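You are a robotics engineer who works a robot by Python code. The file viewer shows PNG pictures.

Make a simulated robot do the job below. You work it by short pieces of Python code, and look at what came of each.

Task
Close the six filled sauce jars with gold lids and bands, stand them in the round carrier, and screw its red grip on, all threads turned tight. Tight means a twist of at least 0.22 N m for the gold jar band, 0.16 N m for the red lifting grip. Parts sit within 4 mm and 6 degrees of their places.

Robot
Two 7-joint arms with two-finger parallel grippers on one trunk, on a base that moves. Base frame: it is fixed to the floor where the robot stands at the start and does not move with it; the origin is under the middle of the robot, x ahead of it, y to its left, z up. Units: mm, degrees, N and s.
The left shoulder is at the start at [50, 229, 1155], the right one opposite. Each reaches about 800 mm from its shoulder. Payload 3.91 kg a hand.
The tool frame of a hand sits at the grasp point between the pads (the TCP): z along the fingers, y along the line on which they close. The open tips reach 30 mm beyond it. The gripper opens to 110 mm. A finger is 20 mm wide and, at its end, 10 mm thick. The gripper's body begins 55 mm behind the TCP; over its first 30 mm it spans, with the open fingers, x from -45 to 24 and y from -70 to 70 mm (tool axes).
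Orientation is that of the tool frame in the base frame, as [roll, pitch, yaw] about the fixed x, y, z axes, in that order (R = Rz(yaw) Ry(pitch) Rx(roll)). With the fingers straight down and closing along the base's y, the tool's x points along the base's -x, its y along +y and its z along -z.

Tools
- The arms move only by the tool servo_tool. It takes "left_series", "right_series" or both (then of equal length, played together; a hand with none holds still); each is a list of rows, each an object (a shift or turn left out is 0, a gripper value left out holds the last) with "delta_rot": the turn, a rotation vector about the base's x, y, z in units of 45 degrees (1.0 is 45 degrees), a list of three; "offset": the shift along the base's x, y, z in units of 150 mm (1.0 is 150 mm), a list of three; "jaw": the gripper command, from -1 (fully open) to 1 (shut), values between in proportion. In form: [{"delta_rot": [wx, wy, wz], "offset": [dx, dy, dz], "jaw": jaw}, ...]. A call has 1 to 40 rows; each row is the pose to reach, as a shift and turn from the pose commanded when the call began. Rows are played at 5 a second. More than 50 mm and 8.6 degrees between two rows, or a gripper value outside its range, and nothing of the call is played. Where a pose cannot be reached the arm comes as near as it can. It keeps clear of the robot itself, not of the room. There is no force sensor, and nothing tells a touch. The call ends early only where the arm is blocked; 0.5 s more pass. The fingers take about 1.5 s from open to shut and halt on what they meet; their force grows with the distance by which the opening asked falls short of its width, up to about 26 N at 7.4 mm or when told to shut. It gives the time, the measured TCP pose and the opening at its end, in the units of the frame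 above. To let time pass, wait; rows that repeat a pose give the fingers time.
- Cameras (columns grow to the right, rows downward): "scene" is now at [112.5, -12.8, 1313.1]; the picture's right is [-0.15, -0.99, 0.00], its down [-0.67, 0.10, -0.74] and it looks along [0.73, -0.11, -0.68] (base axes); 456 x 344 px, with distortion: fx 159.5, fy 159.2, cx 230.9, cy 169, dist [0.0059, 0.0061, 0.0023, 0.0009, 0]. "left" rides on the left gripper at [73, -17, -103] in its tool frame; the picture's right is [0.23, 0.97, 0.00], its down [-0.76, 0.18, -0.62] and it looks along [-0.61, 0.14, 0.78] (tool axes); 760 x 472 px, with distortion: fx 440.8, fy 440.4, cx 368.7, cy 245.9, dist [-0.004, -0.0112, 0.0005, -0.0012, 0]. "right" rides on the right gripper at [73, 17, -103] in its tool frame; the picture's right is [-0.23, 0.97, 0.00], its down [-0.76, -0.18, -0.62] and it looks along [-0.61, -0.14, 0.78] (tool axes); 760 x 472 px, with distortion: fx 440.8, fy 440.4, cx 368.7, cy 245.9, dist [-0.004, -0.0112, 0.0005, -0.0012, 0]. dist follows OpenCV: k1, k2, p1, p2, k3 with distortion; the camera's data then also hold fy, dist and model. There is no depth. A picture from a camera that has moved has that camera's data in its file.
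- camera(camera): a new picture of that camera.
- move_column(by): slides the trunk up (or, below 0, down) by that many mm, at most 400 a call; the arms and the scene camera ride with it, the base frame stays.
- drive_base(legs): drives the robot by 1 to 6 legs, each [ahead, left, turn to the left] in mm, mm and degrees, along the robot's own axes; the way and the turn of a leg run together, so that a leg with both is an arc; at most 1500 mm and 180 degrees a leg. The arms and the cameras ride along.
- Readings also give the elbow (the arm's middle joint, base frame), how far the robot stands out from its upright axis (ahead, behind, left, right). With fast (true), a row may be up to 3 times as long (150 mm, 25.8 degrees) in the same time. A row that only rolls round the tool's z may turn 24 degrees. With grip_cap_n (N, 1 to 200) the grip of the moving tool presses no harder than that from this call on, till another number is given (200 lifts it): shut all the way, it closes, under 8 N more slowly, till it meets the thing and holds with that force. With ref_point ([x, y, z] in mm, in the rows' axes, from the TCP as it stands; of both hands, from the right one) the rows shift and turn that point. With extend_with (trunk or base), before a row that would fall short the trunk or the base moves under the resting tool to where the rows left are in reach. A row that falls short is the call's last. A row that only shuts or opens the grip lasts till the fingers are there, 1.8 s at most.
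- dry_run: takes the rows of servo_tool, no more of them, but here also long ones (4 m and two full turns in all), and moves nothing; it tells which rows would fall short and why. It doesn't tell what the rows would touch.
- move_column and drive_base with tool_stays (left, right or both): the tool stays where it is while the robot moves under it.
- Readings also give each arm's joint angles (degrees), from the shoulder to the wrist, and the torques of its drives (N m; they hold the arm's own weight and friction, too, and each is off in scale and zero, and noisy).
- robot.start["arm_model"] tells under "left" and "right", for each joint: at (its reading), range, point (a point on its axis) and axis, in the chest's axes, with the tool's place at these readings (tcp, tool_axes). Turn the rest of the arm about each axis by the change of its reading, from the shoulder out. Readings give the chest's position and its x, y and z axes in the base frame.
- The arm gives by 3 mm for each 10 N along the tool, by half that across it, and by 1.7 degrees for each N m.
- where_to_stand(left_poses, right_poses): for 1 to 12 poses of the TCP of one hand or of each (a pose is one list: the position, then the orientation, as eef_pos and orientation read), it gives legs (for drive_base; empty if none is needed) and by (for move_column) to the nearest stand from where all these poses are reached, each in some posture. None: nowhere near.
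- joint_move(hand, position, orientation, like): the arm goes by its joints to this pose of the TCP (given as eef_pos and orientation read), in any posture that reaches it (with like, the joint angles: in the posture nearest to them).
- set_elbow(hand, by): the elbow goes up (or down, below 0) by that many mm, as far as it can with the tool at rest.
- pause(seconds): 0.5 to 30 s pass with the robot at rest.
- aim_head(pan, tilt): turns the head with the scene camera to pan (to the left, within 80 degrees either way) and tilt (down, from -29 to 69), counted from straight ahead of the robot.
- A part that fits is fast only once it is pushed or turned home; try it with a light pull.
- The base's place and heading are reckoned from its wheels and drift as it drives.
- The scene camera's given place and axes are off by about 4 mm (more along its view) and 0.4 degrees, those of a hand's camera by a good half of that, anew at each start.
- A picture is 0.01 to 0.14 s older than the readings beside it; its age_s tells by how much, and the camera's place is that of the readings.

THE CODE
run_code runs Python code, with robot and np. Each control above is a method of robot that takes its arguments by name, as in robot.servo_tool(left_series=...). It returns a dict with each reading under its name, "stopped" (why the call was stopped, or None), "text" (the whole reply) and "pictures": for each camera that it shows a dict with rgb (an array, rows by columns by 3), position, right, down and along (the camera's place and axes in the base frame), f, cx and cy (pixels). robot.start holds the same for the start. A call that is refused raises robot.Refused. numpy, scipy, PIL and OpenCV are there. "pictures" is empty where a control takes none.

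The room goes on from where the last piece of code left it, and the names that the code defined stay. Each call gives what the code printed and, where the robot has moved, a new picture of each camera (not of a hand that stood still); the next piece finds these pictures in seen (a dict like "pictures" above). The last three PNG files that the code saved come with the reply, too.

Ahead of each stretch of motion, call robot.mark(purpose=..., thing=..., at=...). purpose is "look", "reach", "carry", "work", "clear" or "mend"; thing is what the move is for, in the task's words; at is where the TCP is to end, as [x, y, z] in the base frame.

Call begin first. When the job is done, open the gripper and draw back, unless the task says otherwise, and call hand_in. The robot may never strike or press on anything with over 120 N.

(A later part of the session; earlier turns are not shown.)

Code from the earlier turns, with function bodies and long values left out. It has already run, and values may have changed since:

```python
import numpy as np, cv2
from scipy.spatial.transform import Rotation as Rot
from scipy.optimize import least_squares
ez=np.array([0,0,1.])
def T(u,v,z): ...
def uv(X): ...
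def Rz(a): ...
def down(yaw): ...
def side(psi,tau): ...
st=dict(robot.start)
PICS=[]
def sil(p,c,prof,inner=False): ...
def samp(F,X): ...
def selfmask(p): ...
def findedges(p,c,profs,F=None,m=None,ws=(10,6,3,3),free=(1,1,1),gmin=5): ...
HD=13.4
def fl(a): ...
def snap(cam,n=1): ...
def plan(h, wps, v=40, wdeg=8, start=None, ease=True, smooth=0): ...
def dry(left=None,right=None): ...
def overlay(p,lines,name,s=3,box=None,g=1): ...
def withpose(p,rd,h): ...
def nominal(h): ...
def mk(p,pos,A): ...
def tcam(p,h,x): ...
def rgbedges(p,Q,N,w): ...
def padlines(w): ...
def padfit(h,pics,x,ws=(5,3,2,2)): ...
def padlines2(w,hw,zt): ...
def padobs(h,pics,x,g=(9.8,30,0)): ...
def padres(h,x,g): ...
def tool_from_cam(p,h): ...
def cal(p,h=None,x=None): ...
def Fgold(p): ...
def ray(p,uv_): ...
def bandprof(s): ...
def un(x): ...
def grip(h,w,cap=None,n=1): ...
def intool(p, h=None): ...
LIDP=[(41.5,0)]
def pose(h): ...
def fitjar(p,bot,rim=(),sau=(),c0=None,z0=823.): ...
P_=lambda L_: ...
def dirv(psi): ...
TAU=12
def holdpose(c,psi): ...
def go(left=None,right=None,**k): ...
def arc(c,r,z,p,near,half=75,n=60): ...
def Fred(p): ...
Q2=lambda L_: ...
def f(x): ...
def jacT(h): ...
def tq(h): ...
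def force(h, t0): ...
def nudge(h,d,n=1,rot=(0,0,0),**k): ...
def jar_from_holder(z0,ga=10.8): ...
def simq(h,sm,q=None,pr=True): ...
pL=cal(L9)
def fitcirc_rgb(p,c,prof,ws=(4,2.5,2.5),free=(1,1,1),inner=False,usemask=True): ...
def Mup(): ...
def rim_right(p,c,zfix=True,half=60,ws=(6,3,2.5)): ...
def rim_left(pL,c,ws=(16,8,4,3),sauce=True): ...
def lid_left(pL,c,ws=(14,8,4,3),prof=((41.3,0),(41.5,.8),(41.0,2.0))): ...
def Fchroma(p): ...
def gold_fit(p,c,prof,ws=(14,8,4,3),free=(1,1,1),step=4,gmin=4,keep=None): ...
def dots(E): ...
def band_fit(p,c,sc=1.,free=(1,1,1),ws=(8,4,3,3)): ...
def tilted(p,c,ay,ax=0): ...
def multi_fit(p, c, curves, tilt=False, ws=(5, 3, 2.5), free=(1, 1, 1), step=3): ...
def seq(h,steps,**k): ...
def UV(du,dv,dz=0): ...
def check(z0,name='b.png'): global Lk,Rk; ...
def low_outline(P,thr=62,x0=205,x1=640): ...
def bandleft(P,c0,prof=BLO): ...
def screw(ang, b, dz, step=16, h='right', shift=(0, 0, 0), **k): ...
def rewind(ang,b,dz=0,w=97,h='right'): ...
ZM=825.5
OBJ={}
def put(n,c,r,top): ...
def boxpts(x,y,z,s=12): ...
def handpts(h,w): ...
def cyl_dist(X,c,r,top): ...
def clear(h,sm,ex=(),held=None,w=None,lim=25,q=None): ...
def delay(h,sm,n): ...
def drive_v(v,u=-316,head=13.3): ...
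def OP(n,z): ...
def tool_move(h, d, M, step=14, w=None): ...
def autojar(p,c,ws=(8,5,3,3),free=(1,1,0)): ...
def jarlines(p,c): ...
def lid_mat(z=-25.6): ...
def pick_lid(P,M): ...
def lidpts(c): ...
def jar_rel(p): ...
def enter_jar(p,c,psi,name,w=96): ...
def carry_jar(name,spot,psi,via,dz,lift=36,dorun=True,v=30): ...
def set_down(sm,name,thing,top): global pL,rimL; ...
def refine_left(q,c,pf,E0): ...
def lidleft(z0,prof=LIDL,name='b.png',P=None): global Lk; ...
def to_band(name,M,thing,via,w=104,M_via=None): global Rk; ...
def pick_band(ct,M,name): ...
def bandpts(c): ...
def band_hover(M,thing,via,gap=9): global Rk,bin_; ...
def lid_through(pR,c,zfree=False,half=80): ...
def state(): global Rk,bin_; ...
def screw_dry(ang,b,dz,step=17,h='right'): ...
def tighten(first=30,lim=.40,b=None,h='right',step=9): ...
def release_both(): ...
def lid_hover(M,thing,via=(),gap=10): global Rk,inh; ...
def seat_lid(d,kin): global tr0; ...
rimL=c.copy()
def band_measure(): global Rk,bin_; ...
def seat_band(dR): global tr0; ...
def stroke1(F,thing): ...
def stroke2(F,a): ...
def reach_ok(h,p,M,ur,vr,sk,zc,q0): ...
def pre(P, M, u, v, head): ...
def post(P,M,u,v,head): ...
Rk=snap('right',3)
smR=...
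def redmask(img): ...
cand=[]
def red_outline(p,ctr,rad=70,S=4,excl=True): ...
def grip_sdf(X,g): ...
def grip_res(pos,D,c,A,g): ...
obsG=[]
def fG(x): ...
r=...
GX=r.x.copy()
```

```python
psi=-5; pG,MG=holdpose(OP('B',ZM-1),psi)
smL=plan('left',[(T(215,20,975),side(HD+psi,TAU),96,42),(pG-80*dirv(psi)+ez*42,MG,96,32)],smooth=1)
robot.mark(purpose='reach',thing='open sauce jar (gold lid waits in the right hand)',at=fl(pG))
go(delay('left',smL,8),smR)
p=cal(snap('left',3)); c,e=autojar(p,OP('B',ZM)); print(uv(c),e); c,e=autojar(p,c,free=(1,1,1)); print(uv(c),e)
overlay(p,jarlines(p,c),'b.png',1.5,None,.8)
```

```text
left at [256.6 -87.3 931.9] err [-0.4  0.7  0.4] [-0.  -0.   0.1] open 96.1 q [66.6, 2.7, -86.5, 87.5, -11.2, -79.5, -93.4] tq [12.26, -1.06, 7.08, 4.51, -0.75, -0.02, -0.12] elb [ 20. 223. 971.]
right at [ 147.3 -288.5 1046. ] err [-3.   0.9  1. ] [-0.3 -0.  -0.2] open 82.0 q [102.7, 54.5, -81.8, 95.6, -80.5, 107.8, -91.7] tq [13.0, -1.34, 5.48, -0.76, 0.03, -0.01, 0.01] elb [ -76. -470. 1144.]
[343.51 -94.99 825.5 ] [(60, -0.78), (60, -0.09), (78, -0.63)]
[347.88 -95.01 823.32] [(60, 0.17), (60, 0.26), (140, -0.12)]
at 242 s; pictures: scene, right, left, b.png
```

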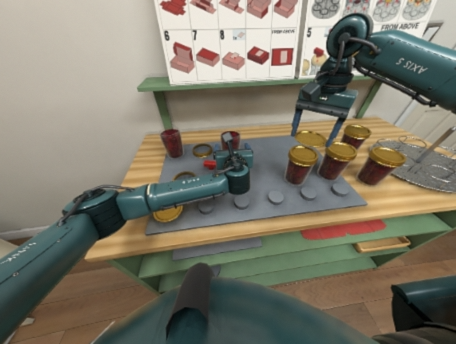

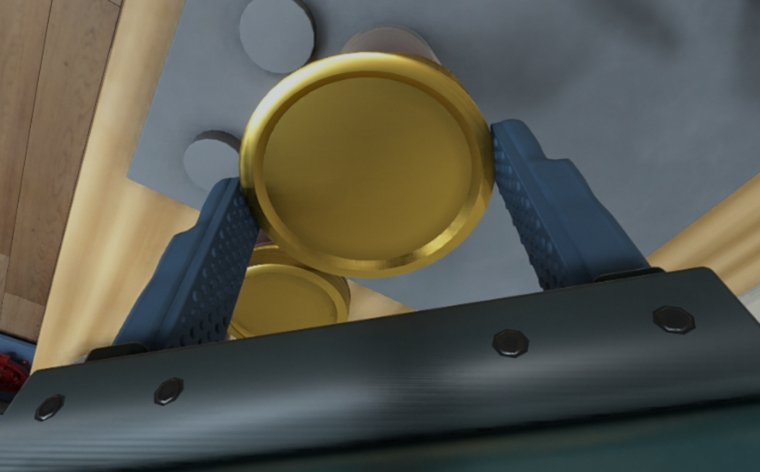

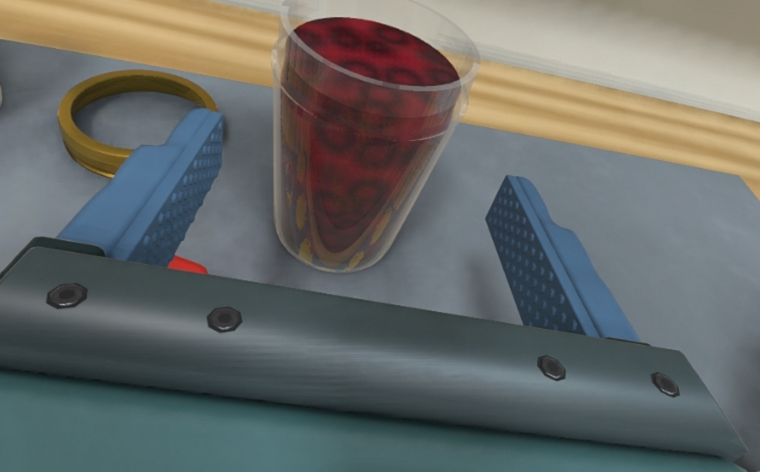

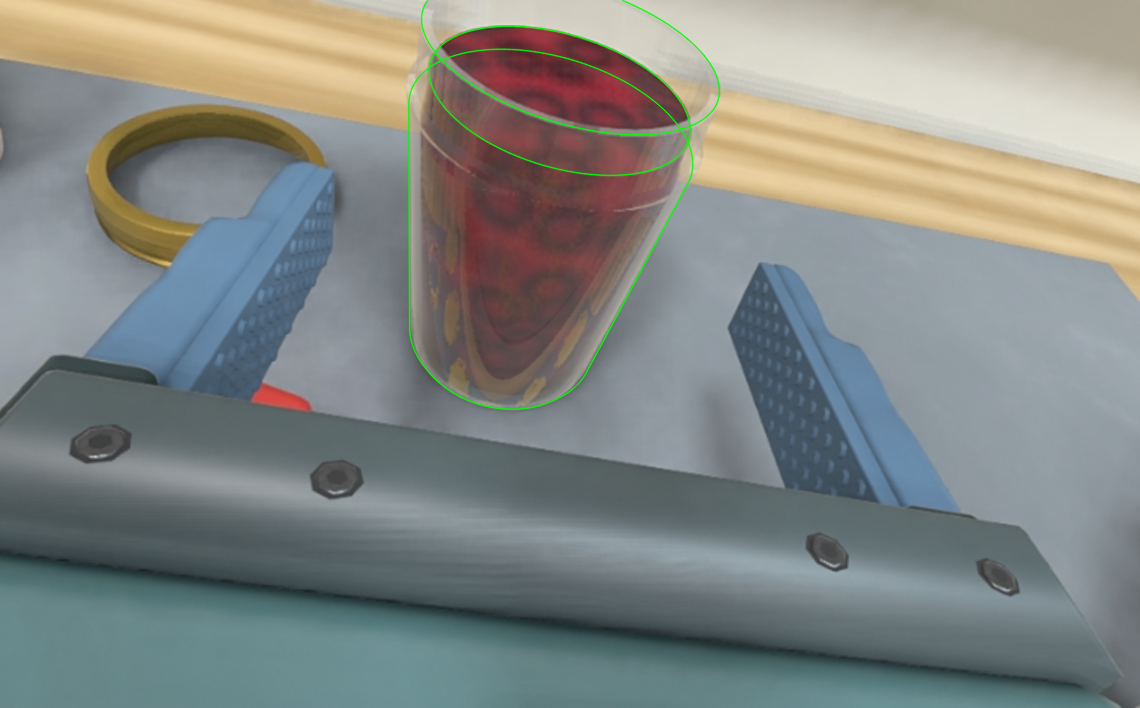

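```python
put('B',c,44,948)
robot.mark(purpose='reach',thing='open sauce jar',at=fl(holdpose(c,psi)[0]))
rl=enter_jar(p,c-2*dirv(psi)+ez*2,psi,'B',w=94)
if abs(rl[1])<3.5 and 3<rl[0]<17 and 54<rl[2]<61:
    grip('left',0,200); psi=-30
    sm,pe,Me,rl=carry_jar('B',T(175,-172,0),psi,[(270,-135,-18)],0,lift=34); dry(left=sm)
```

```text
sim end [ 66.  -4. -87.  62. -13. -61. -88.] max err 0.0 elb [ 18. 188. 973.]
left clearance {'grip': (17.1, 'hand', 6)}
left at [335.2 -94.  891.1] err [-0.9  0.1  0.9] [-0.  -0.1  0.1] open 93.7 q [66.3, -4.2, -86.8, 62.3, -13.3, -61.6, -88.8] tq [14.1, -1.22, 6.18, 3.45, -0.76, -0.08, -0.05] elb [ 17. 190. 975.]
rim rel. TCP (along, left, up) [ 9.86  0.82 56.75] (50, 38, 0.09)
left opening 78.6 tq [14.07, -1.6, 6.28, 4.34, -0.85, -0.09, -0.07]
held rim [ 9.78 -0.51 56.68] (50, 39, 0.07)
sim end [ 63.   3. -94.  96. -15. -65. -94.] max err 0.0 elb [ 11. 226. 951.]
left clearance {'grip': (18.1, 'hand', 0), 'peg2': (17.0, 'hand', 12), 'peg3': (23.6, 'hand', 12)}
13
every row is in reach
at 245 s; pictures: scene, left
```

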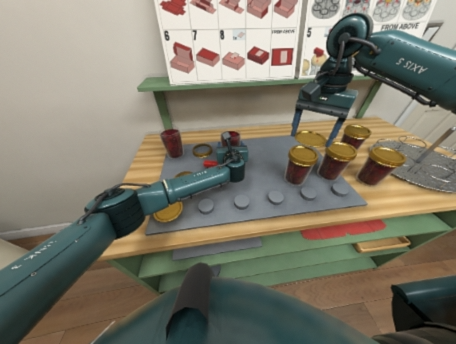

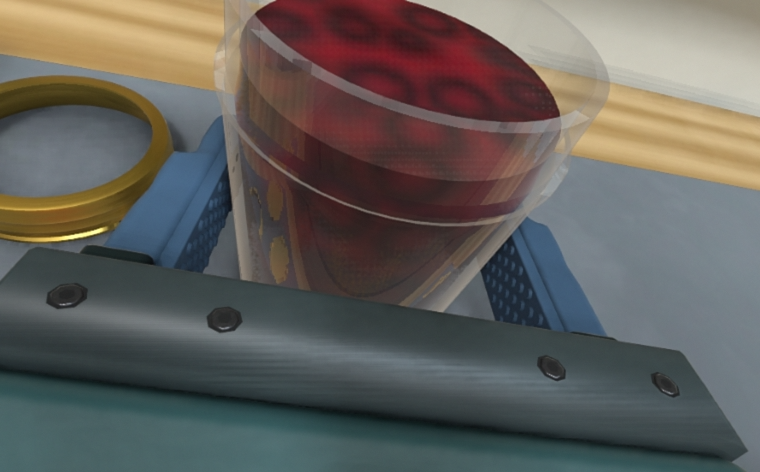

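```python
def set_down(sm,name,thing,top):
    global pL,rimL
    robot.mark(purpose='carry',thing=thing,at=fl(sm[-1][0]))
    go(left=sm); t0=tq('left'); gap=pose('left')[0][2]-(sm[-1][0][2]-1.5)
    for i in range(4):
        nudge('left',[0,0,-max(2.,gap+2.5) if i==0 else -1.5]); F=force('left',t0); print('F',F)
        if F[2]>3.5: break
    P=snap('left',3); pL=cal(P); rimL,rl,e=jar_rel(pL); print('rim',uv(rimL),rl,e); put(name,rimL,45,rimL[2]+4)
    return P
Lk=set_down(sm,'B','open sauce jar',0)
d,kin=lid_hover(down(HD+150),'gold lid'); print(d,kin)
```

```text
left at [ 166.1 -168.7  892.6] err [-0.  -1.6  0.5] [ 0.3 -0.1 -0.2] open 78.6 q [62.6, 2.6, -94.0, 95.7, -15.5, -64.6, -93.7] tq [14.47, -2.93, 10.27, 5.61, -1.92, -0.06, -0.13] elb [ 12. 227. 951.]
left at [ 166.5 -168.8  891.7] eul [-179.3  -78.3  -17.5] open 78.6 q7 -93.2 tq [11.1, -2.65, 7.62, 4.84, -1.15, 0.08, -0.02]
F [0.92 0.68 5.58]
rim [ 174.54 -173.84  948.89] [ 9.3  -0.52 56.88] (53, 33, 0.12)
lid in hand [ -0.45   0.15 -24.7 ] (319, 0.06)
sim end [ 96.  39. -85.  93. -85.  99. -95.] max err 0.0 elb [ -10. -405. 1126.]
right clearance {'B': (1.4, 'hand', 8)}
right at [ 174.2 -173.5  983.7] err [ 0.5 -0.8 -0.6] [0.2 0.  0.2] open 82.0 q [96.4, 38.6, -85.2, 93.0, -84.4, 98.3, -95.2] tq [14.57, 0.34, 5.86, -0.27, 0.04, 0.01, -0.03] elb [ -12. -404. 1124.]
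kin lid - rim [ 0.29 -0.77  9.43]
part - rim (uv) [0.91 0.56 9.22] first [1.39 0.02 8.9 ] 84 0.05
[0.76 0.76 9.22] [ 0.46 -0.68  9.43]
at 251 s; pictures: scene, right, left, b.png
```

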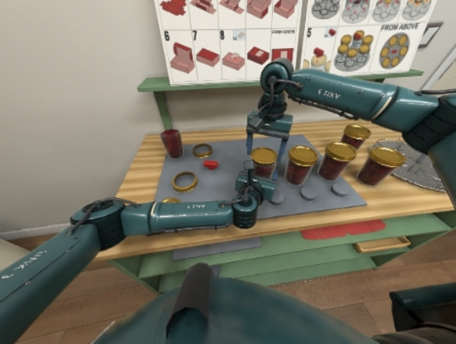

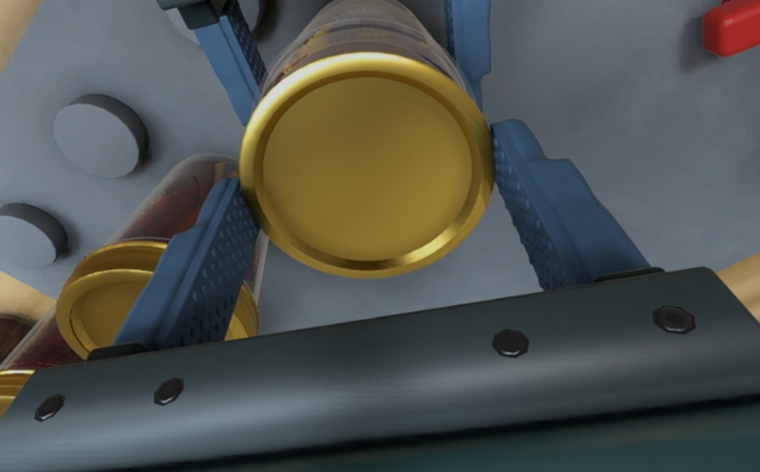

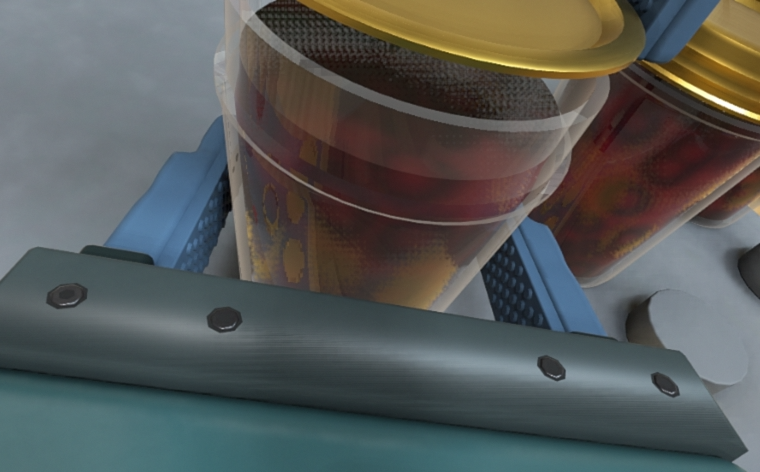

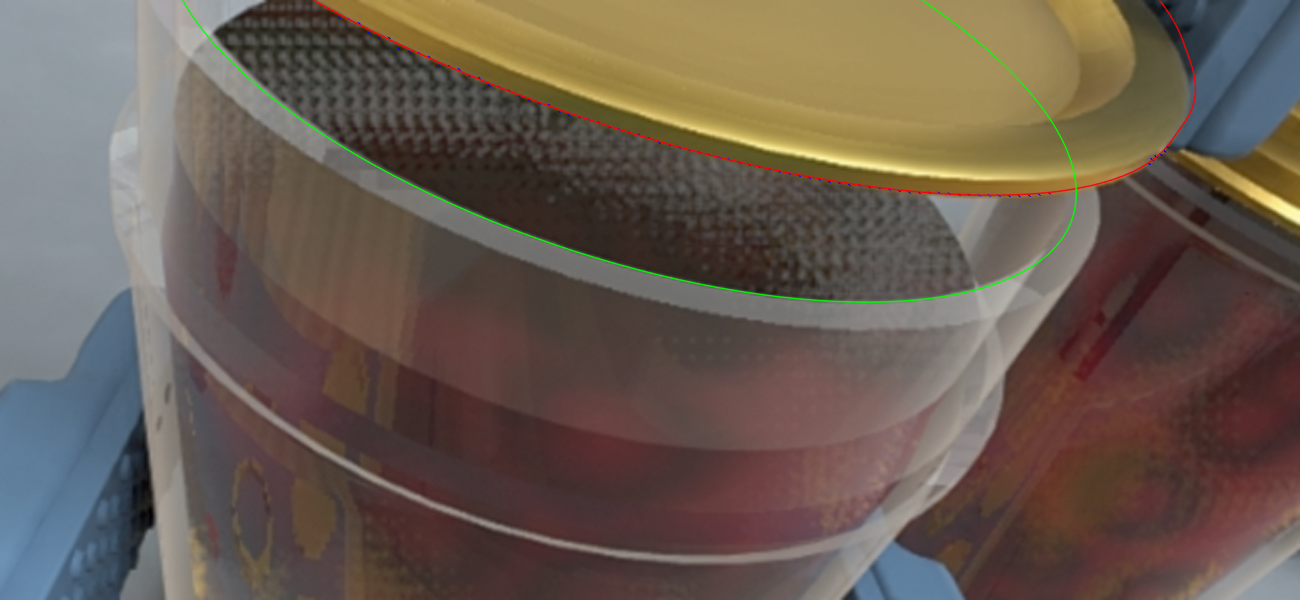

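```python
d=seat_lid(d,kin); print(d)
bd=OP('bandA',ZM); p0,M0=pose('right'); Mb=down(HD+205)
via=[(T(205,-70,1015),down(HD+178),104,38),(T(219,70,975),Mb,104,38)]
sm=plan('right',[(p0+ez*38,None,96,18)]+via+[(bd+ez*92,Mb,104,30),(bd+ez*32,Mb,104,15)],smooth=1); clear('right',sm,ex=('bandA',),lim=40); dry(right=sm);
```

```text
right at [ 172.9 -173.6  979.7] eul [179.9  -0.1 163.6] open 82.0 tq [14.23, 0.49, 5.87, -0.33, 0.02, -0.03, 0.0]
part - rim (uv) [ 0.86 -1.05  3.66] first [ 1.38 -0.88  3.5 ] 108 0.09
right at [ 173.3 -173.2  974.8] eul [179.8  -0.1 163.6] open 82.0 tq [13.5, 0.65, 5.25, -0.39, -0.08, -0.09, -0.02]
F [-0.6   0.07  1.97]
part - rim (uv) [ 0.76 -1.55 -1.29] first [ 1.06 -1.03 -1.14] 172 0.21
[ 1.1  -1.33 -1.29]
sim end [  85.  -14.  -92.   40.  -92.   86. -150.] max err 0.0 elb [  31. -132. 1070.]
right clearance {'B': (3.0, 'hand', 0), 'E': (33.3, 'hand', 0), 'grip': (27.3, 'hand', 17), 'bench': (2.0, 'hand', 17)}
every row is in reach
at 253 s; pictures: scene, right, b.png
```

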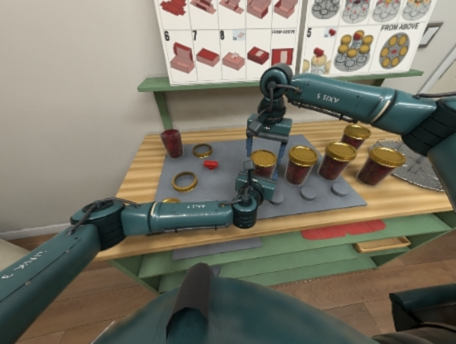

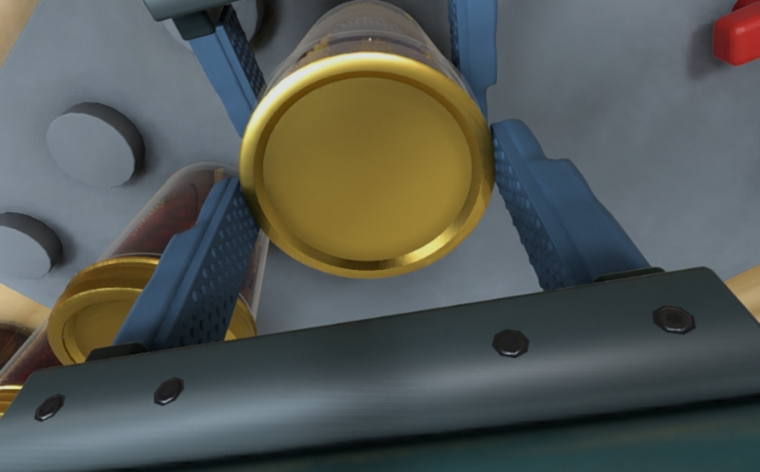

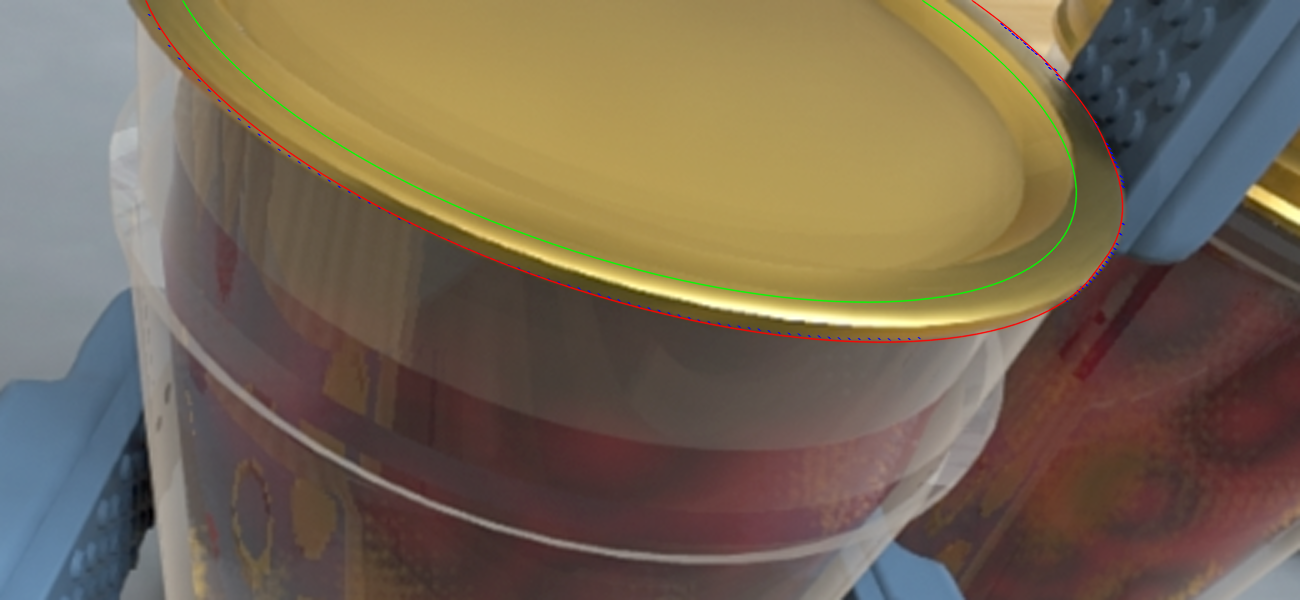

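```python
dlid,ct=to_band('bandA',Mb,'gold jar band',via); print(dlid,ct)
```

```text
right opening 96.3 tq [14.53, 0.56, 5.74, -0.32, 0.04, 0.02, -0.02]
part - rim (uv) [ 0.81 -1.82 -1.41] first [ 1.01 -1.05 -1.11] 199 0.21
sim end [  91.  -14.  -89.   42.  -90.   91. -150.] max err 0.0 elb [  33. -135. 1102.]
right clearance {'B': (2.8, 'hand', 0)}
right at [221.5 100.1 915.6] err [ 1.4  0.5 -1.9] [-0.1 -0.1 -0. ] open 104.3 q [90.5, -14.2, -88.7, 40.2, -90.8, 91.2, -150.5] tq [16.65, 0.99, 3.53, 0.26, -0.04, -0.05, 0.02] elb [  30. -128. 1099.]
band [219.03  92.82 827.99] (560, 0.24)
in tool [  4.98   5.71 -88.54] (561, 0.25)
[ 1.21 -1.58 -1.41] [  4.98   5.71 -88.54]
at 257 s; pictures: scene, right, b.png
```

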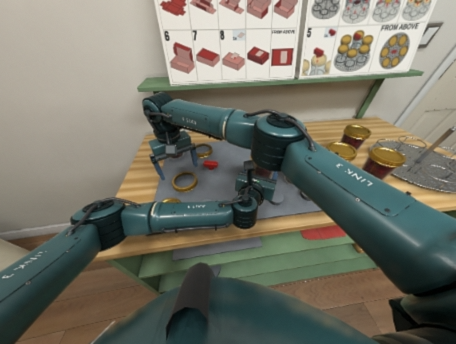

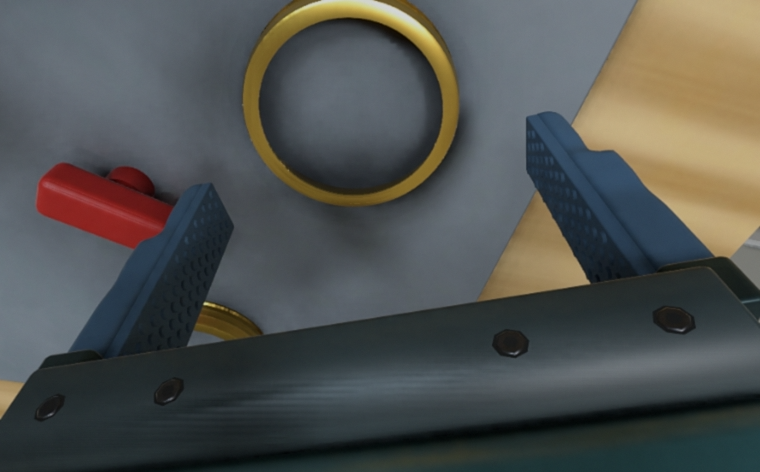

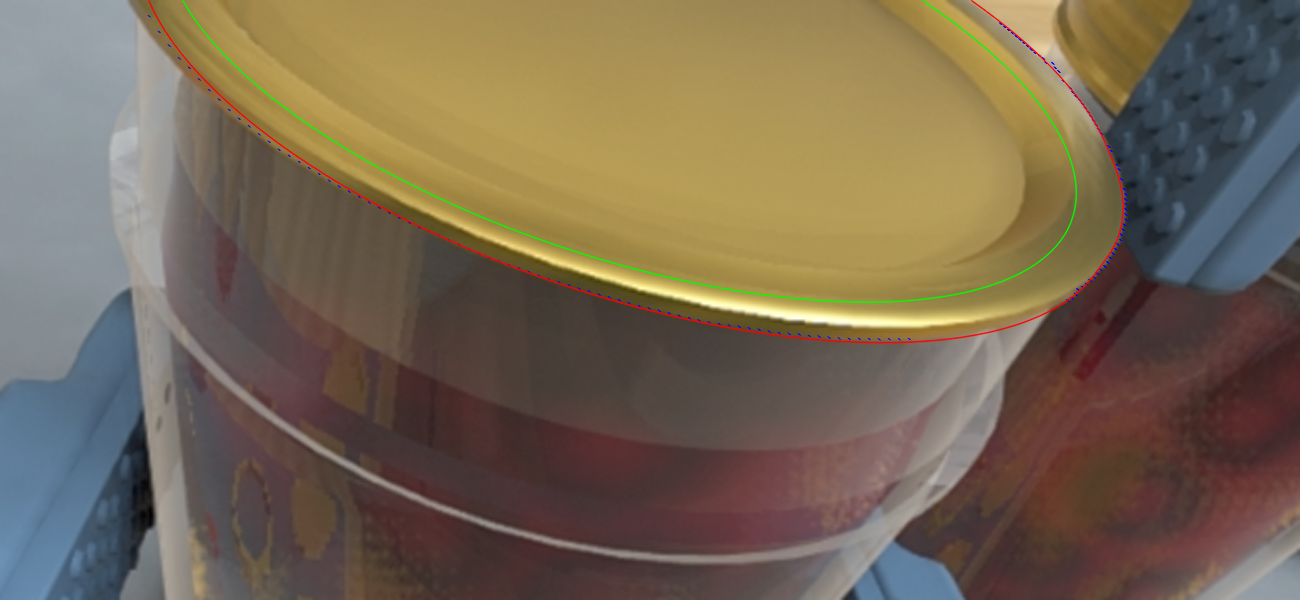

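```python
RG5=Rk
bin_=pick_band(ct,Mb,'bandA')
dR=band_hover(down(HD+219),'gold jar band',[(T(215,50,970),down(HD+208),None,36),(T(197,-80,1015),down(HD+214),None,36)],gap=6); print(dR)
```

```text
right at [218.9  93.5 860.3] err [-0.8  0.5  0.9] [-0.  -0.1 -0. ] open 103.8 q [85.2, -12.5, -91.5, 42.7, -93.0, 86.3, -149.6] tq [15.32, -0.06, 3.51, 0.62, -0.02, -0.11, 0.0] elb [  34. -143. 1070.]
at grip height [  0.58   1.03 -32.8 ] (761, 0.16)
right opening 87.3 tq [15.22, -0.59, 3.23, 0.13, 0.08, 0.05, 0.0]
held [  0.61   0.23 -32.38] (718, 0.16)
sim end [  95.   38.  -83.   92.  -85.  100. -164.] max err 0.0 elb [ -10. -403. 1123.]
right clearance {'bench': (7.2, 'hand', 0), 'B': (3.8, 'held', 16)}
right at [ 174.6 -174.2  990.5] err [ 0.4 -1.6  1.4] [ 0.1 -0.2 -0. ] open 87.3 q [94.9, 38.3, -81.8, 92.8, -85.6, 100.9, -163.8] tq [15.17, -0.41, 5.93, -0.79, 0.03, 0.09, -0.06] elb [ -15. -405. 1121.]
band in hand [  0.61   0.19 -32.68   0.28] (470, 0.11)
lid through band [ -0.19  -1.66 -41.87] (90, 0.02) fixed z [  0.3   -1.   -40.89] kin [ -0.27  -1.13 -40.89]
band - lid (uv) [ 0.51 -1.95  9.19]
[ 0.95 -1.78  9.19]
at 263 s; pictures: scene, right, a.png
```

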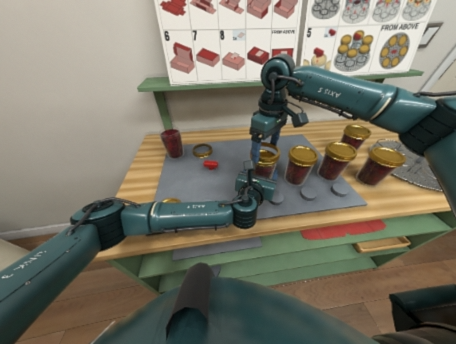

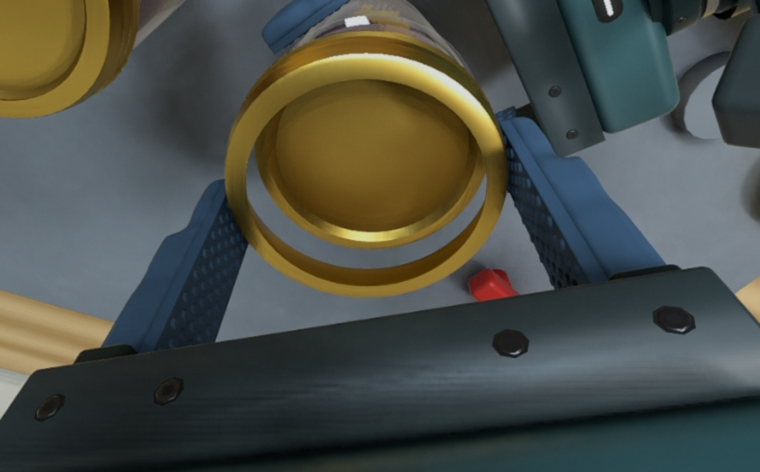

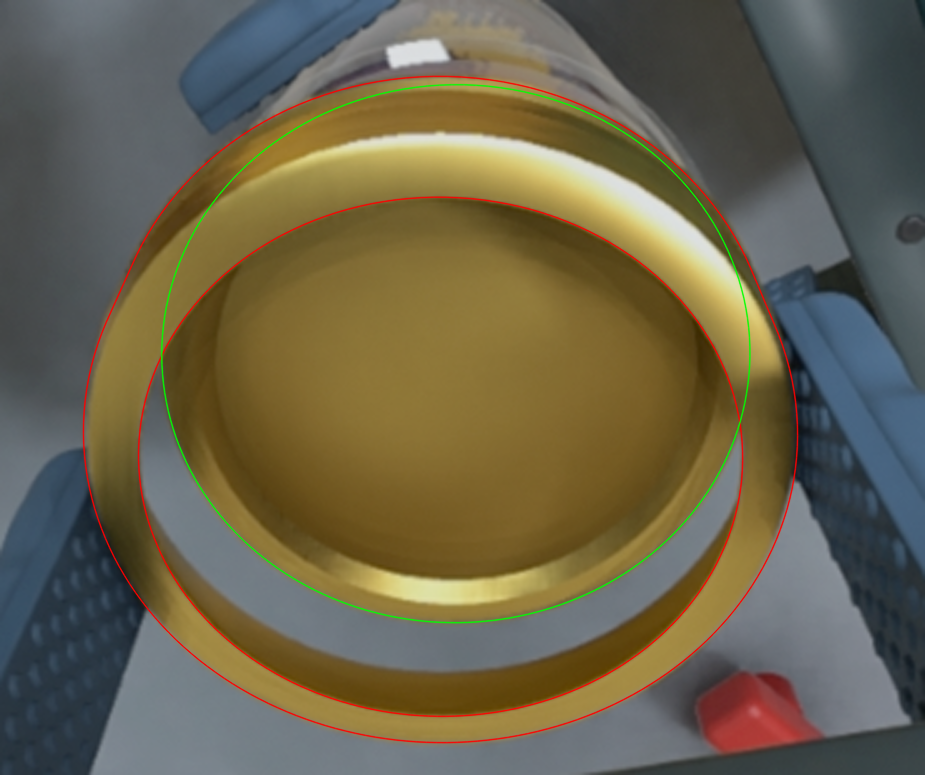

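```python
F=seat_band(dR); F,a=stroke1(F,'gold jar band'); print(a)
```

```text
right at [ 173.1 -172.2  970.9] eul [-180.     0.1 -127.7] open 87.5 tq [13.37, -0.75, 5.16, -0.59, 0.0, -0.42, -0.04]
F [-1.57 -2.03  4.  ]
band in hand [  0.86   0.17 -32.84  -0.09] (477, 0.11) | bottom - rim: left cam [-9.1] 0.06 kin -10.1
right at [ 172.8 -171.   965.5] eul [-179.9    0.4  -89.7] open 87.5 q7 158.5 tq [13.83, -0.29, 4.96, -0.8, -0.19, -0.27, 0.02] | other tq [8.99, -2.51, 5.23, 4.35, -0.05, 0.14, -0.18]
F [-1.94 -0.82  3.83]
band in hand [  0.79   0.18 -32.71  -0.26] (482, 0.1) | bottom - rim: left cam [-14.3] 0.08 kin -15.3
322
at 268 s; pictures: scene, right, b.png
```

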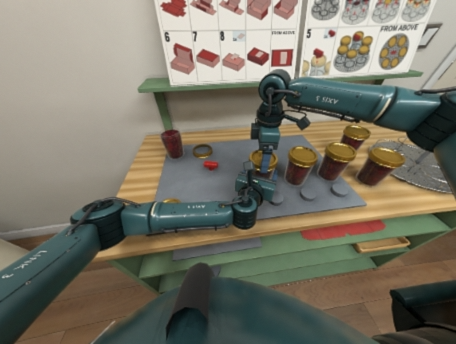

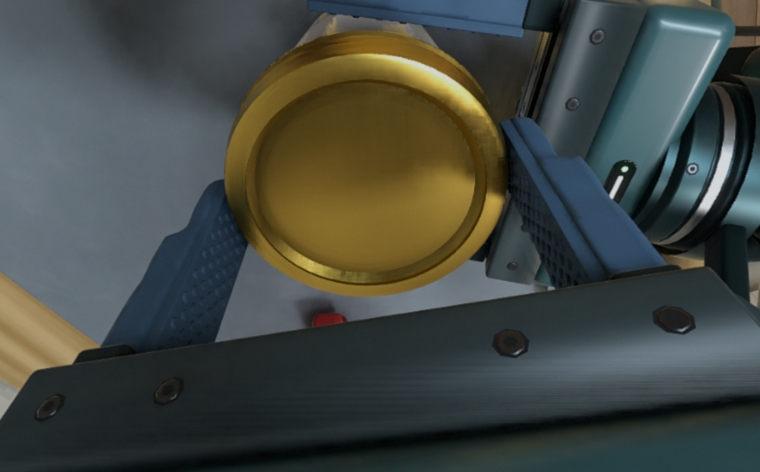

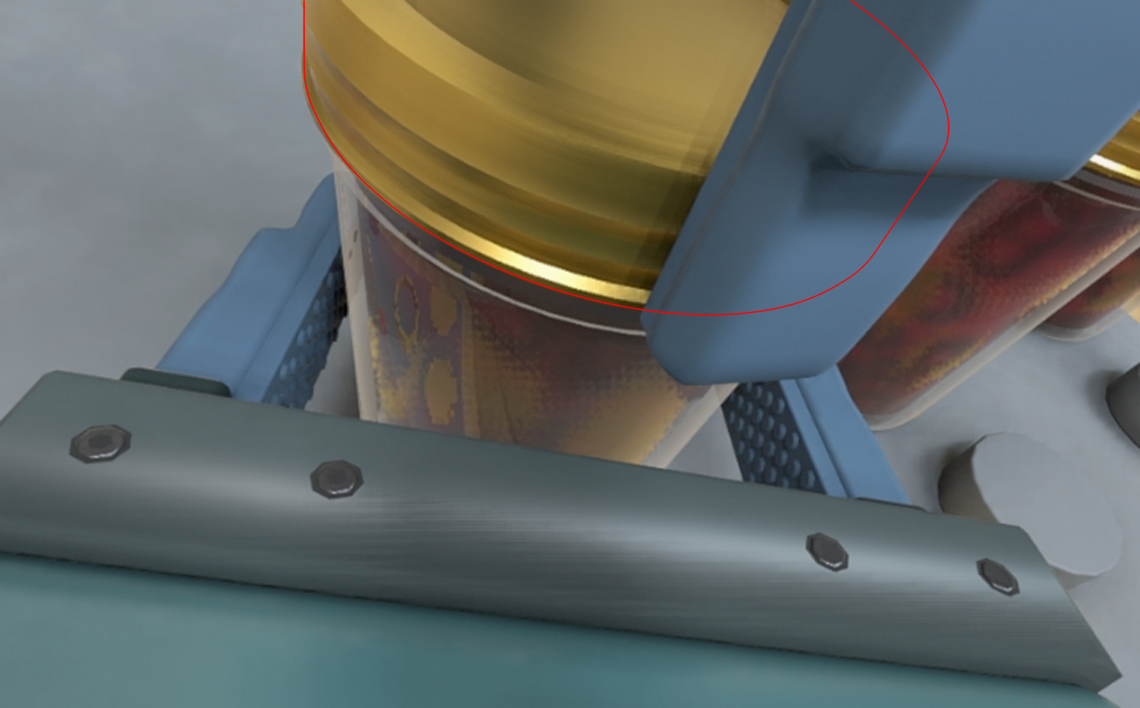

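```python
def stroke2(F,a):
    grip('right',98); screw(-69,(bin_[0],0),-.3,step=23,shift=(F[0]*.25,F[1]*.25,0)); grip('right',0,16); state()
    ok=tighten(first=360-a,lim=.46,step=6); state(); return ok
print(stroke2(F,a))
```

```text
right opening 97.7 tq [14.67, 0.37, 5.85, -0.61, 0.01, 0.07, -0.05]
right at [ 172.1 -172.4  965.6] eul [179.7   0.  -20.3] open 97.7 q7 89.3 tq [14.27, 0.58, 6.04, -0.56, 0.08, -0.03, -0.04] | other tq [9.18, -2.46, 5.47, 4.4, 0.07, 0.0, -0.29]
right opening 87.3 tq [14.78, -0.07, 5.8, -0.14, -0.05, -0.07, 0.07]
band in hand [ -0.33   0.24 -31.7   -0.2 ] (477, 0.1) | bottom - rim: left cam [-14.4] 0.1 kin -15.0
right at [ 172.  -172.1  963.9] eul [179.9   0.1 -57.9] open 87.3 q7 126.7 tq [15.43, -0.23, 5.95, -1.22, 0.2, 0.02, 0.4] | other tq [9.49, -1.73, 5.19, 4.53, 0.02, -0.17, -0.23]
right at [ 172.1 -172.   964.4] eul [179.9   0.2 -63.3] open 88.0 q7 132.3 tq [15.74, 1.41, 5.91, -1.92, -0.16, 0.84, 0.68] | other tq [9.67, -0.7, 6.31, 3.9, 0.0, -0.9, 0.07]
tight after 44 more: 0.68
band in hand [  1.61   0.19 -31.82  -0.07] (497, 0.12) | bottom - rim: left cam [-15.3] 0.14 kin -15.5
True
at 273 s; pictures: scene, right, b.png
```

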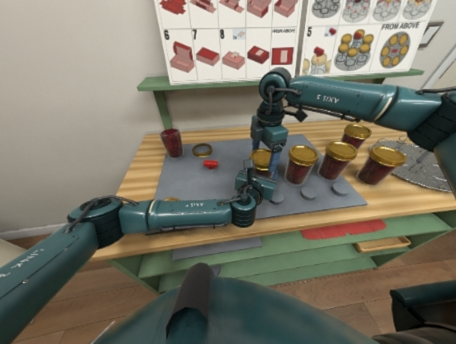

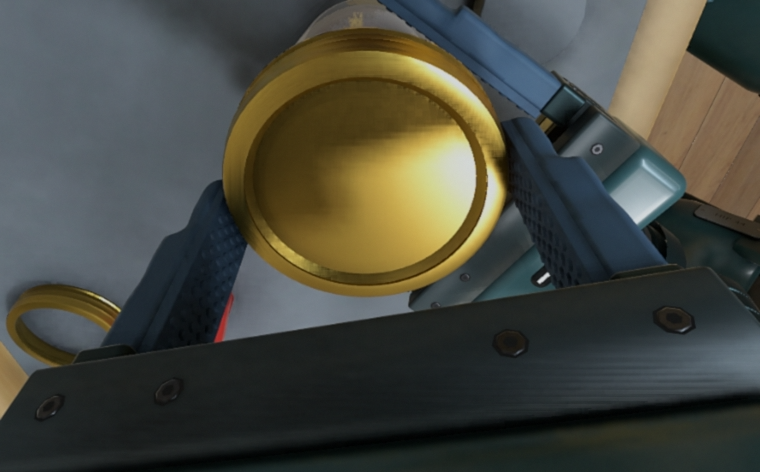

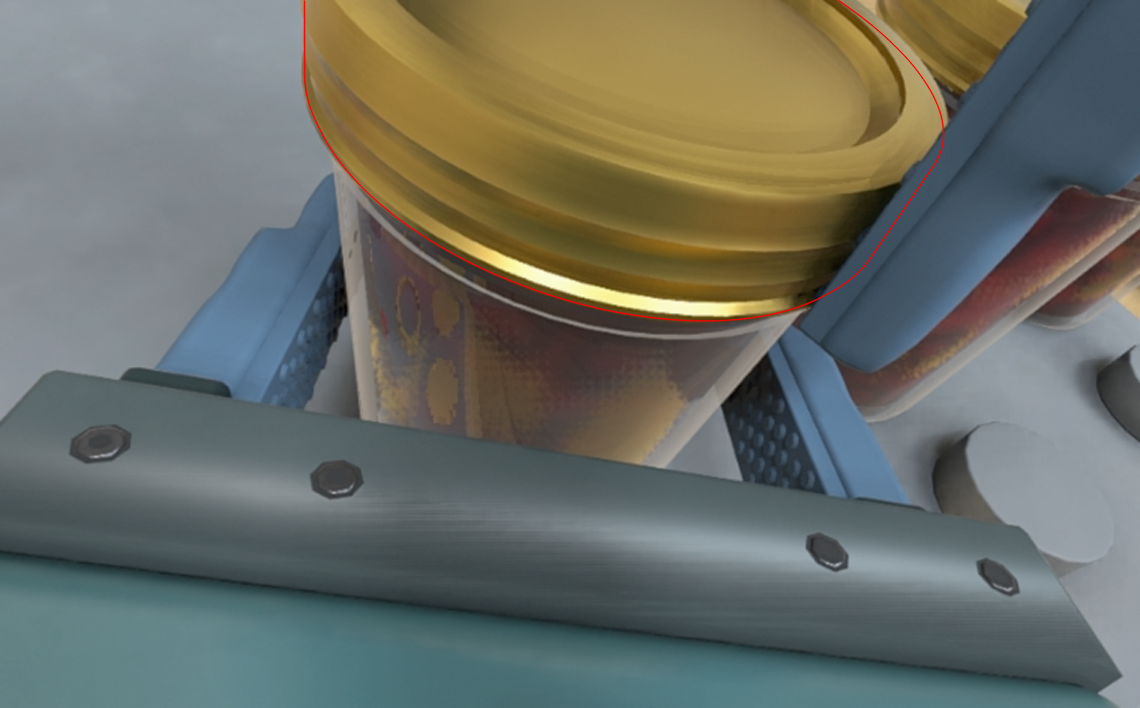

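```python
robot.mark(purpose='clear',thing='closed sauce jar',at=fl(pose('right')[0]+ez*45))
c=release_both(); put('B',c,45,953)
def lean(az,th):
    # fingers down, leaning th degrees outward along the heading az, camera on the outer side
    return Rz(HD+az)@Rot.from_euler('y',-th,degrees=True).as_matrix()@down(0)
print(lean(0,30))
x,y,h=st['robot x, y, heading']; ub,vb=uv([x,y,0])[:2]
bB=OP('bandB',ZM)
for th in (20,25,30,35,40,45):
    for az in (5,20,35):
        M=lean(az,th); P=bB+ez*9-M[:,2]*22
        e,q=reach_ok('right',P,M,ub,vb,h-HD,1092,[90,-5,-90,40,-90,70,70]); print(th,az,round(e,1),q.round())
```

```text
102.2 100.1
closed jar at [ 171.27 -172.22  932.87] (467, 0.14)
[[ 0.84  0.23  0.49]
 [ 0.2  -0.97  0.12]
 [ 0.5   0.   -0.87]]
20 5 28.6 [  84.  -18.  -90.    8. -101.   61.   23.]
20 20 26.4 [ 84. -16. -91.   8. -94.  60.   5.]
20 35 28.3 [ 84. -15. -87.   8. -91.  60. -13.]
25 5 17.1 [  83.  -18.  -84.    8. -110.   58.   25.]
25 20 14.2 [ 83. -16. -90.   8. -95.  56.   5.]
25 35 16.6 [ 83. -14. -92.   8. -85.  56. -14.]
30 5 5.9 [  82.  -19.  -90.    8. -106.   55.   27.]
30 20 2.3 [ 83. -16. -89.   8. -97.  53.   6.]
30 35 5.3 [ 82. -14. -87.   8. -87.  53. -16.]
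35 5 0.0 [  84.  -12. -103.   24. -104.   51.   40.]
35 20 0.0 [ 84.  -6. -98.  30. -99.  48.  22.]
35 35 0.0 [ 81.  -5. -89.  25. -91.  48.  -6.]
40 5 0.0 [  85.   -7. -107.   35. -111.   48.   53.]
40 20 0.0 [  84.   -1. -102.   40. -105.   42.   32.]
40 35 0.0 [ 81.   1. -91.  36. -95.  42.   1.]
45 5 0.0 [  86.   -4. -109.   43. -120.   45.   63.]
45 20 0.0 [  85.    2. -105.   47. -113.   37.   43.]
45 35 0.0 [ 80.   5. -94.  43. -98.  35.   7.]
at 274 s; pictures: scene, right, left
```

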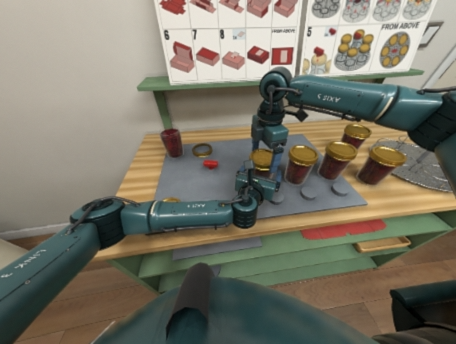

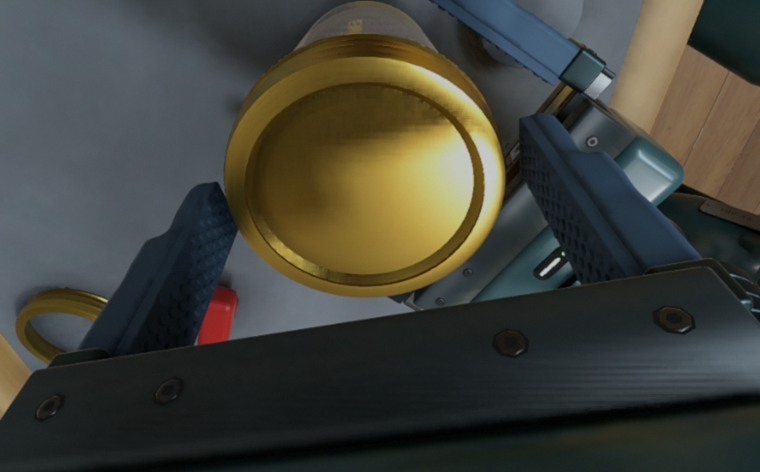

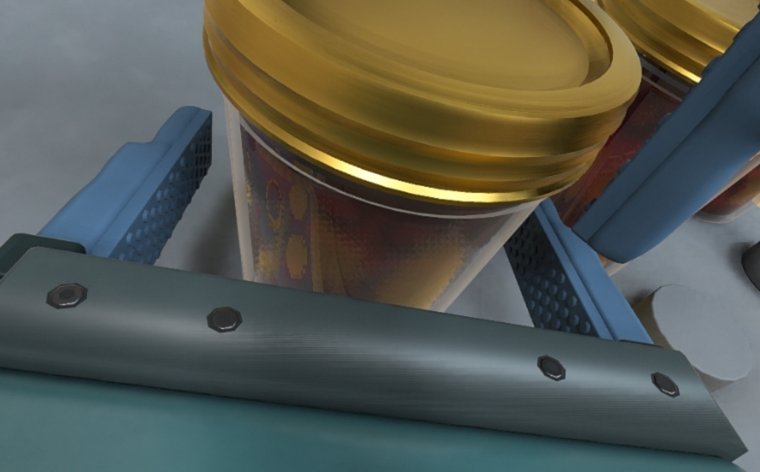

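```python
psi=-30; pl,Ml=pose('left'); pr,Mr=pose('right')
ld=OP('lid0',848.4); Mk=down(HD+55)
smL=plan('left',[(pl-74*dirv(psi)+ez*26,None,102,24),(T(140,-20,985),side(HD-20,TAU),102,40),(T(188,100,992),side(HD-12,TAU),100,44),(T(205,325,990),side(HD-14,TAU),96,44)],smooth=1)
smR=plan('right',[(pr+ez*48,None,100,18),(T(145,-70,1012),down(HD-5),102,38),(T(110,60,975),down(HD+42),102,38),(ld+ez*70,Mk,102,28)],smooth=1,wdeg=8.3)
smR2=delay('right',smR,4); clear('left',smL); clear('right',smR)
print([round(np.linalg.norm(smL[min(i,len(smL)-1)][0]-smR2[min(i,len(smR2)-1)][0])) for i in range(len(smR2))])
robot.mark(purpose='reach',thing='gold lid',at=fl(ld+ez*25))
go(smL,smR2)
Rk=snap('right',3); p=cal(Rk); r=findedges(p,ld,[(LIDP,0)]); print(uv(r[0]))
overlay(p,[(sil(p,r[0],LIDP),(255,0,0))],'b.png',1.5,None,.8)
```

```text
sim end [ 68.  85. -80. 123.   1. -24. -95.] max err 0.0 elb [-219.  538. 1079.]
left clearance {'peg2': (14.1, 'hand', 0), 'B': (5.2, 'hand', 0)}
sim end [ 92.  -8. -89.  75. -88.  91.  28.] max err 0.0 elb [  40. -166. 1104.]
right clearance {'B': (4.6, 'hand', 0)}
[75, 75, 81, 89, 99, 116, 138, 160, 184, 211, 240, 270, 301, 332, 362, 383, 384, 363, 342, 321, 301, 282, 265, 250, 239, 234]
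left at [205.2 326.  989.3] err [ 0.   1.  -0.7] [ 0.1  0.  -0. ] open 95.9 q [64.9, 84.9, -77.6, 122.2, -0.5, -23.4, -93.7] tq [6.57, 4.54, 7.72, 2.45, -0.37, -0.13, 0.0] elb [-221.  538. 1080.]
right at [ 99.4 129.8 916.5] err [ 0.2  0.8 -1.9] [ 0.1  0.1 -0.3] open 101.9 q [91.1, -7.8, -89.7, 74.5, -89.0, 90.2, 27.7] tq [15.07, 1.03, 5.47, -0.16, 0.01, 0.03, 0.01] elb [  40. -165. 1103.]
[ 98.87 131.58 848.78]
at 280 s; pictures: scene, right, left, b.png
```

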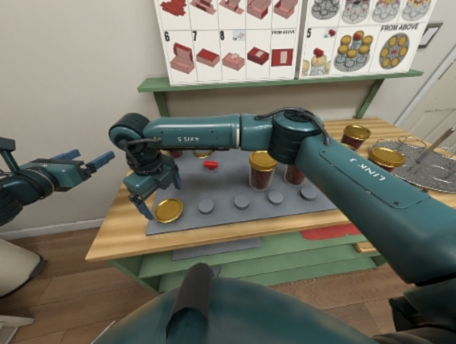

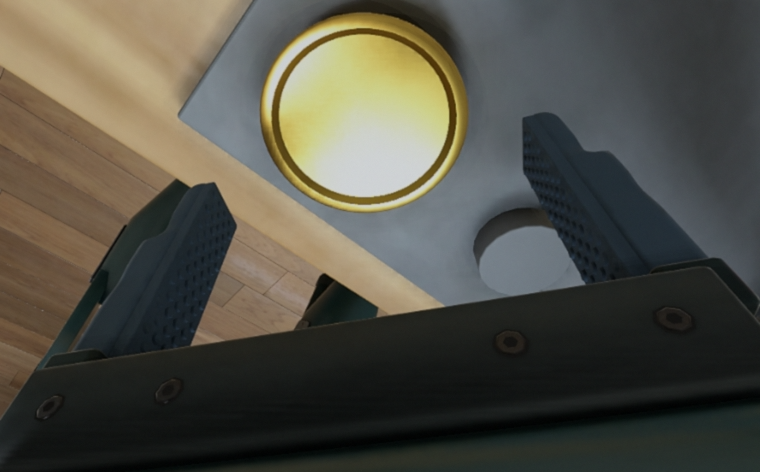

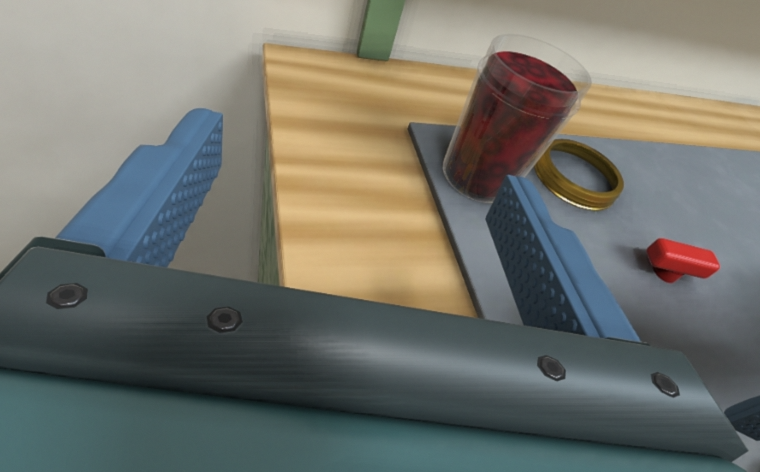

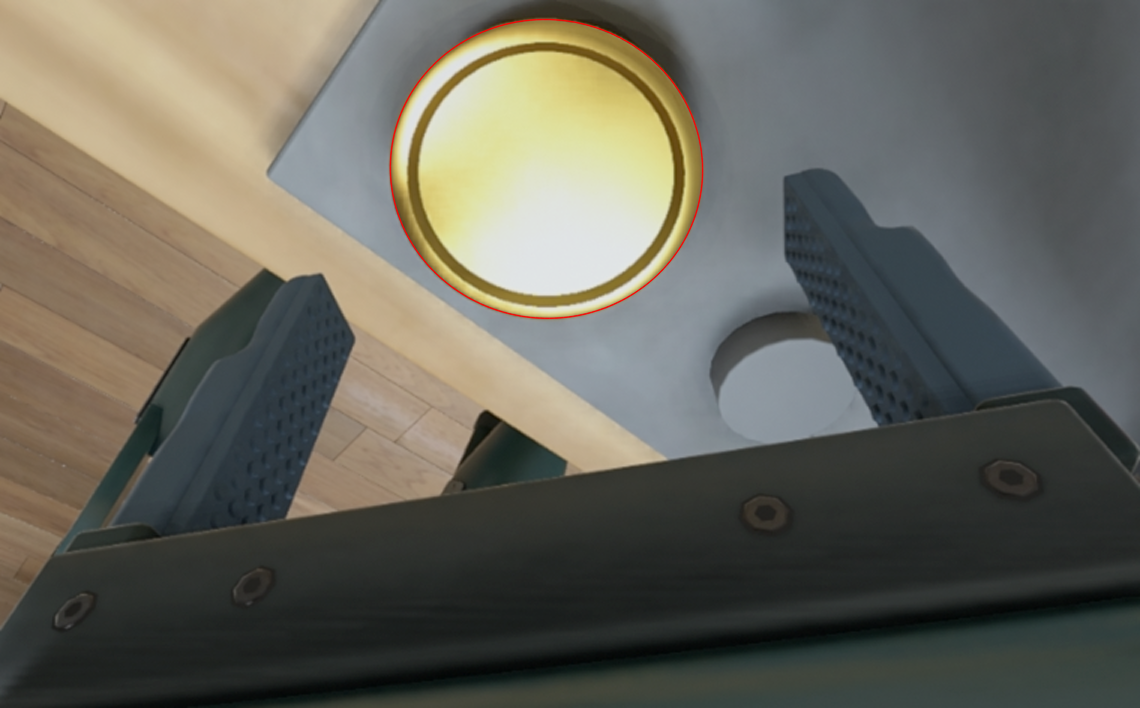

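```python
PL6=snap('left',4)
inh=pick_lid(Rk,Mk); OBJ.pop('lid0'); print(inh)
pr,Mr=pose('right')
smR=plan('right',[(pr+ez*8,None,None,5),(pr+ez*38,None,None,16),(T(110,20,985),down(HD+90),None,40),(T(135,-90,1038),down(HD+120),None,40),(T(150,-165,1040),down(HD+138),None,40)],smooth=1)
clear('right',smR,held=lidpts(inh))
psi=-22; pG,MG=holdpose(OP('A',ZM-1),psi)
smL=plan('left',[(T(262,240,965),side(HD+psi,TAU),96,40),(pG-80*dirv(psi)+ez*42,MG,96,32)],smooth=1)
ext=plan('left',[(pG-42*dirv(psi)+ez*6,MG,94,22),(pG-2*dirv(psi),MG,94,15)],start=smL[-1][:2]); clear('left',smL+ext,lim=40)
smL2=delay('left',smL,7); print([round(np.linalg.norm(smR[min(i,len(smR)-1)][0]-smL2[min(i,len(smL2)-1)][0])) for i in range(len(smR))])
robot.mark(purpose='reach',thing='open sauce jar (gold lid waits in the right hand)',at=fl(pG))
go(smL2,smR)
p=cal(snap('left',3)); c,e=autojar(p,OP('A',ZM)); print(uv(c),e); c,e=autojar(p,c,free=(1,1,1)); print(uv(c),e)
overlay(p,jarlines(p,c),'b.png',1.5,None,.8)
```

```text
lid in tool [  1.14   1.12 -68.03]
right at [ 98.6 129.9 875.4] err [-0.1 -1.6  1.6] [-0.3  0.   0.1] open 101.9 q [87.4, -8.3, -93.1, 74.0, -91.7, 86.9, 27.4] tq [14.05, 0.67, 5.26, 0.18, -0.11, -0.05, 0.01] elb [  41. -162. 1082.]
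lid in tool [  1.98  -0.38 -27.16] 382 0.05
right opening 82.4 tq [14.47, 0.04, 5.55, 0.15, -0.04, 0.01, -0.02]
lid in tool [  2.1    0.05 -26.87] 383 0.05
[  2.1    0.05 -26.87]
sim end [ 98.  38. -77.  95. -82. 107. -78.] max err 0.0 elb [ -11. -402. 1139.]
right clearance {'peg0': (2.6, 'held', 0), 'bench': (21.8, 'hand', 0)}
sim end [ 64.  34. -78.  73.  -9. -16. -98.] max err 0.0 elb [-23. 386. 984.]
left clearance {'A': (3.0, 'hand', 12), 'bench': (32.0, 'hand', 14), 'bandB': (31.9, 'hand', 14)}
[250, 248, 243, 240, 246, 261, 280, 291, 297, 304, 315, 330, 349, 369, 386, 397]
left at [319.7 174.1 931.3] err [ 0.3 -2.6 -0.2] [ 0.1 -0.1  0.1] open 95.9 q [66.4, 49.5, -81.3, 97.9, -3.9, -26.6, -98.0] tq [12.65, 3.6, 8.06, 4.07, -0.34, 0.01, -0.09] elb [ -63.  451. 1012.]
right at [ 150.3 -162.6 1038.5] err [-0.3  2.4 -1.5] [ 0.   0.3 -0.1] open 82.4 q [102.6, 38.1, -83.5, 95.2, -78.2, 103.3, -78.9] tq [14.59, 0.11, 5.53, -1.24, -0.03, 0.11, -0.07] elb [ -16. -403. 1156.]
[400.98 139.41 825.5 ] [(60, -0.26), (56, -0.06), (116, -1.09)]
[403.86 137.93 823.97] [(60, 0.17), (55, 0.48), (119, -0.15)]
at 287 s; pictures: scene, right, left, b.png
```

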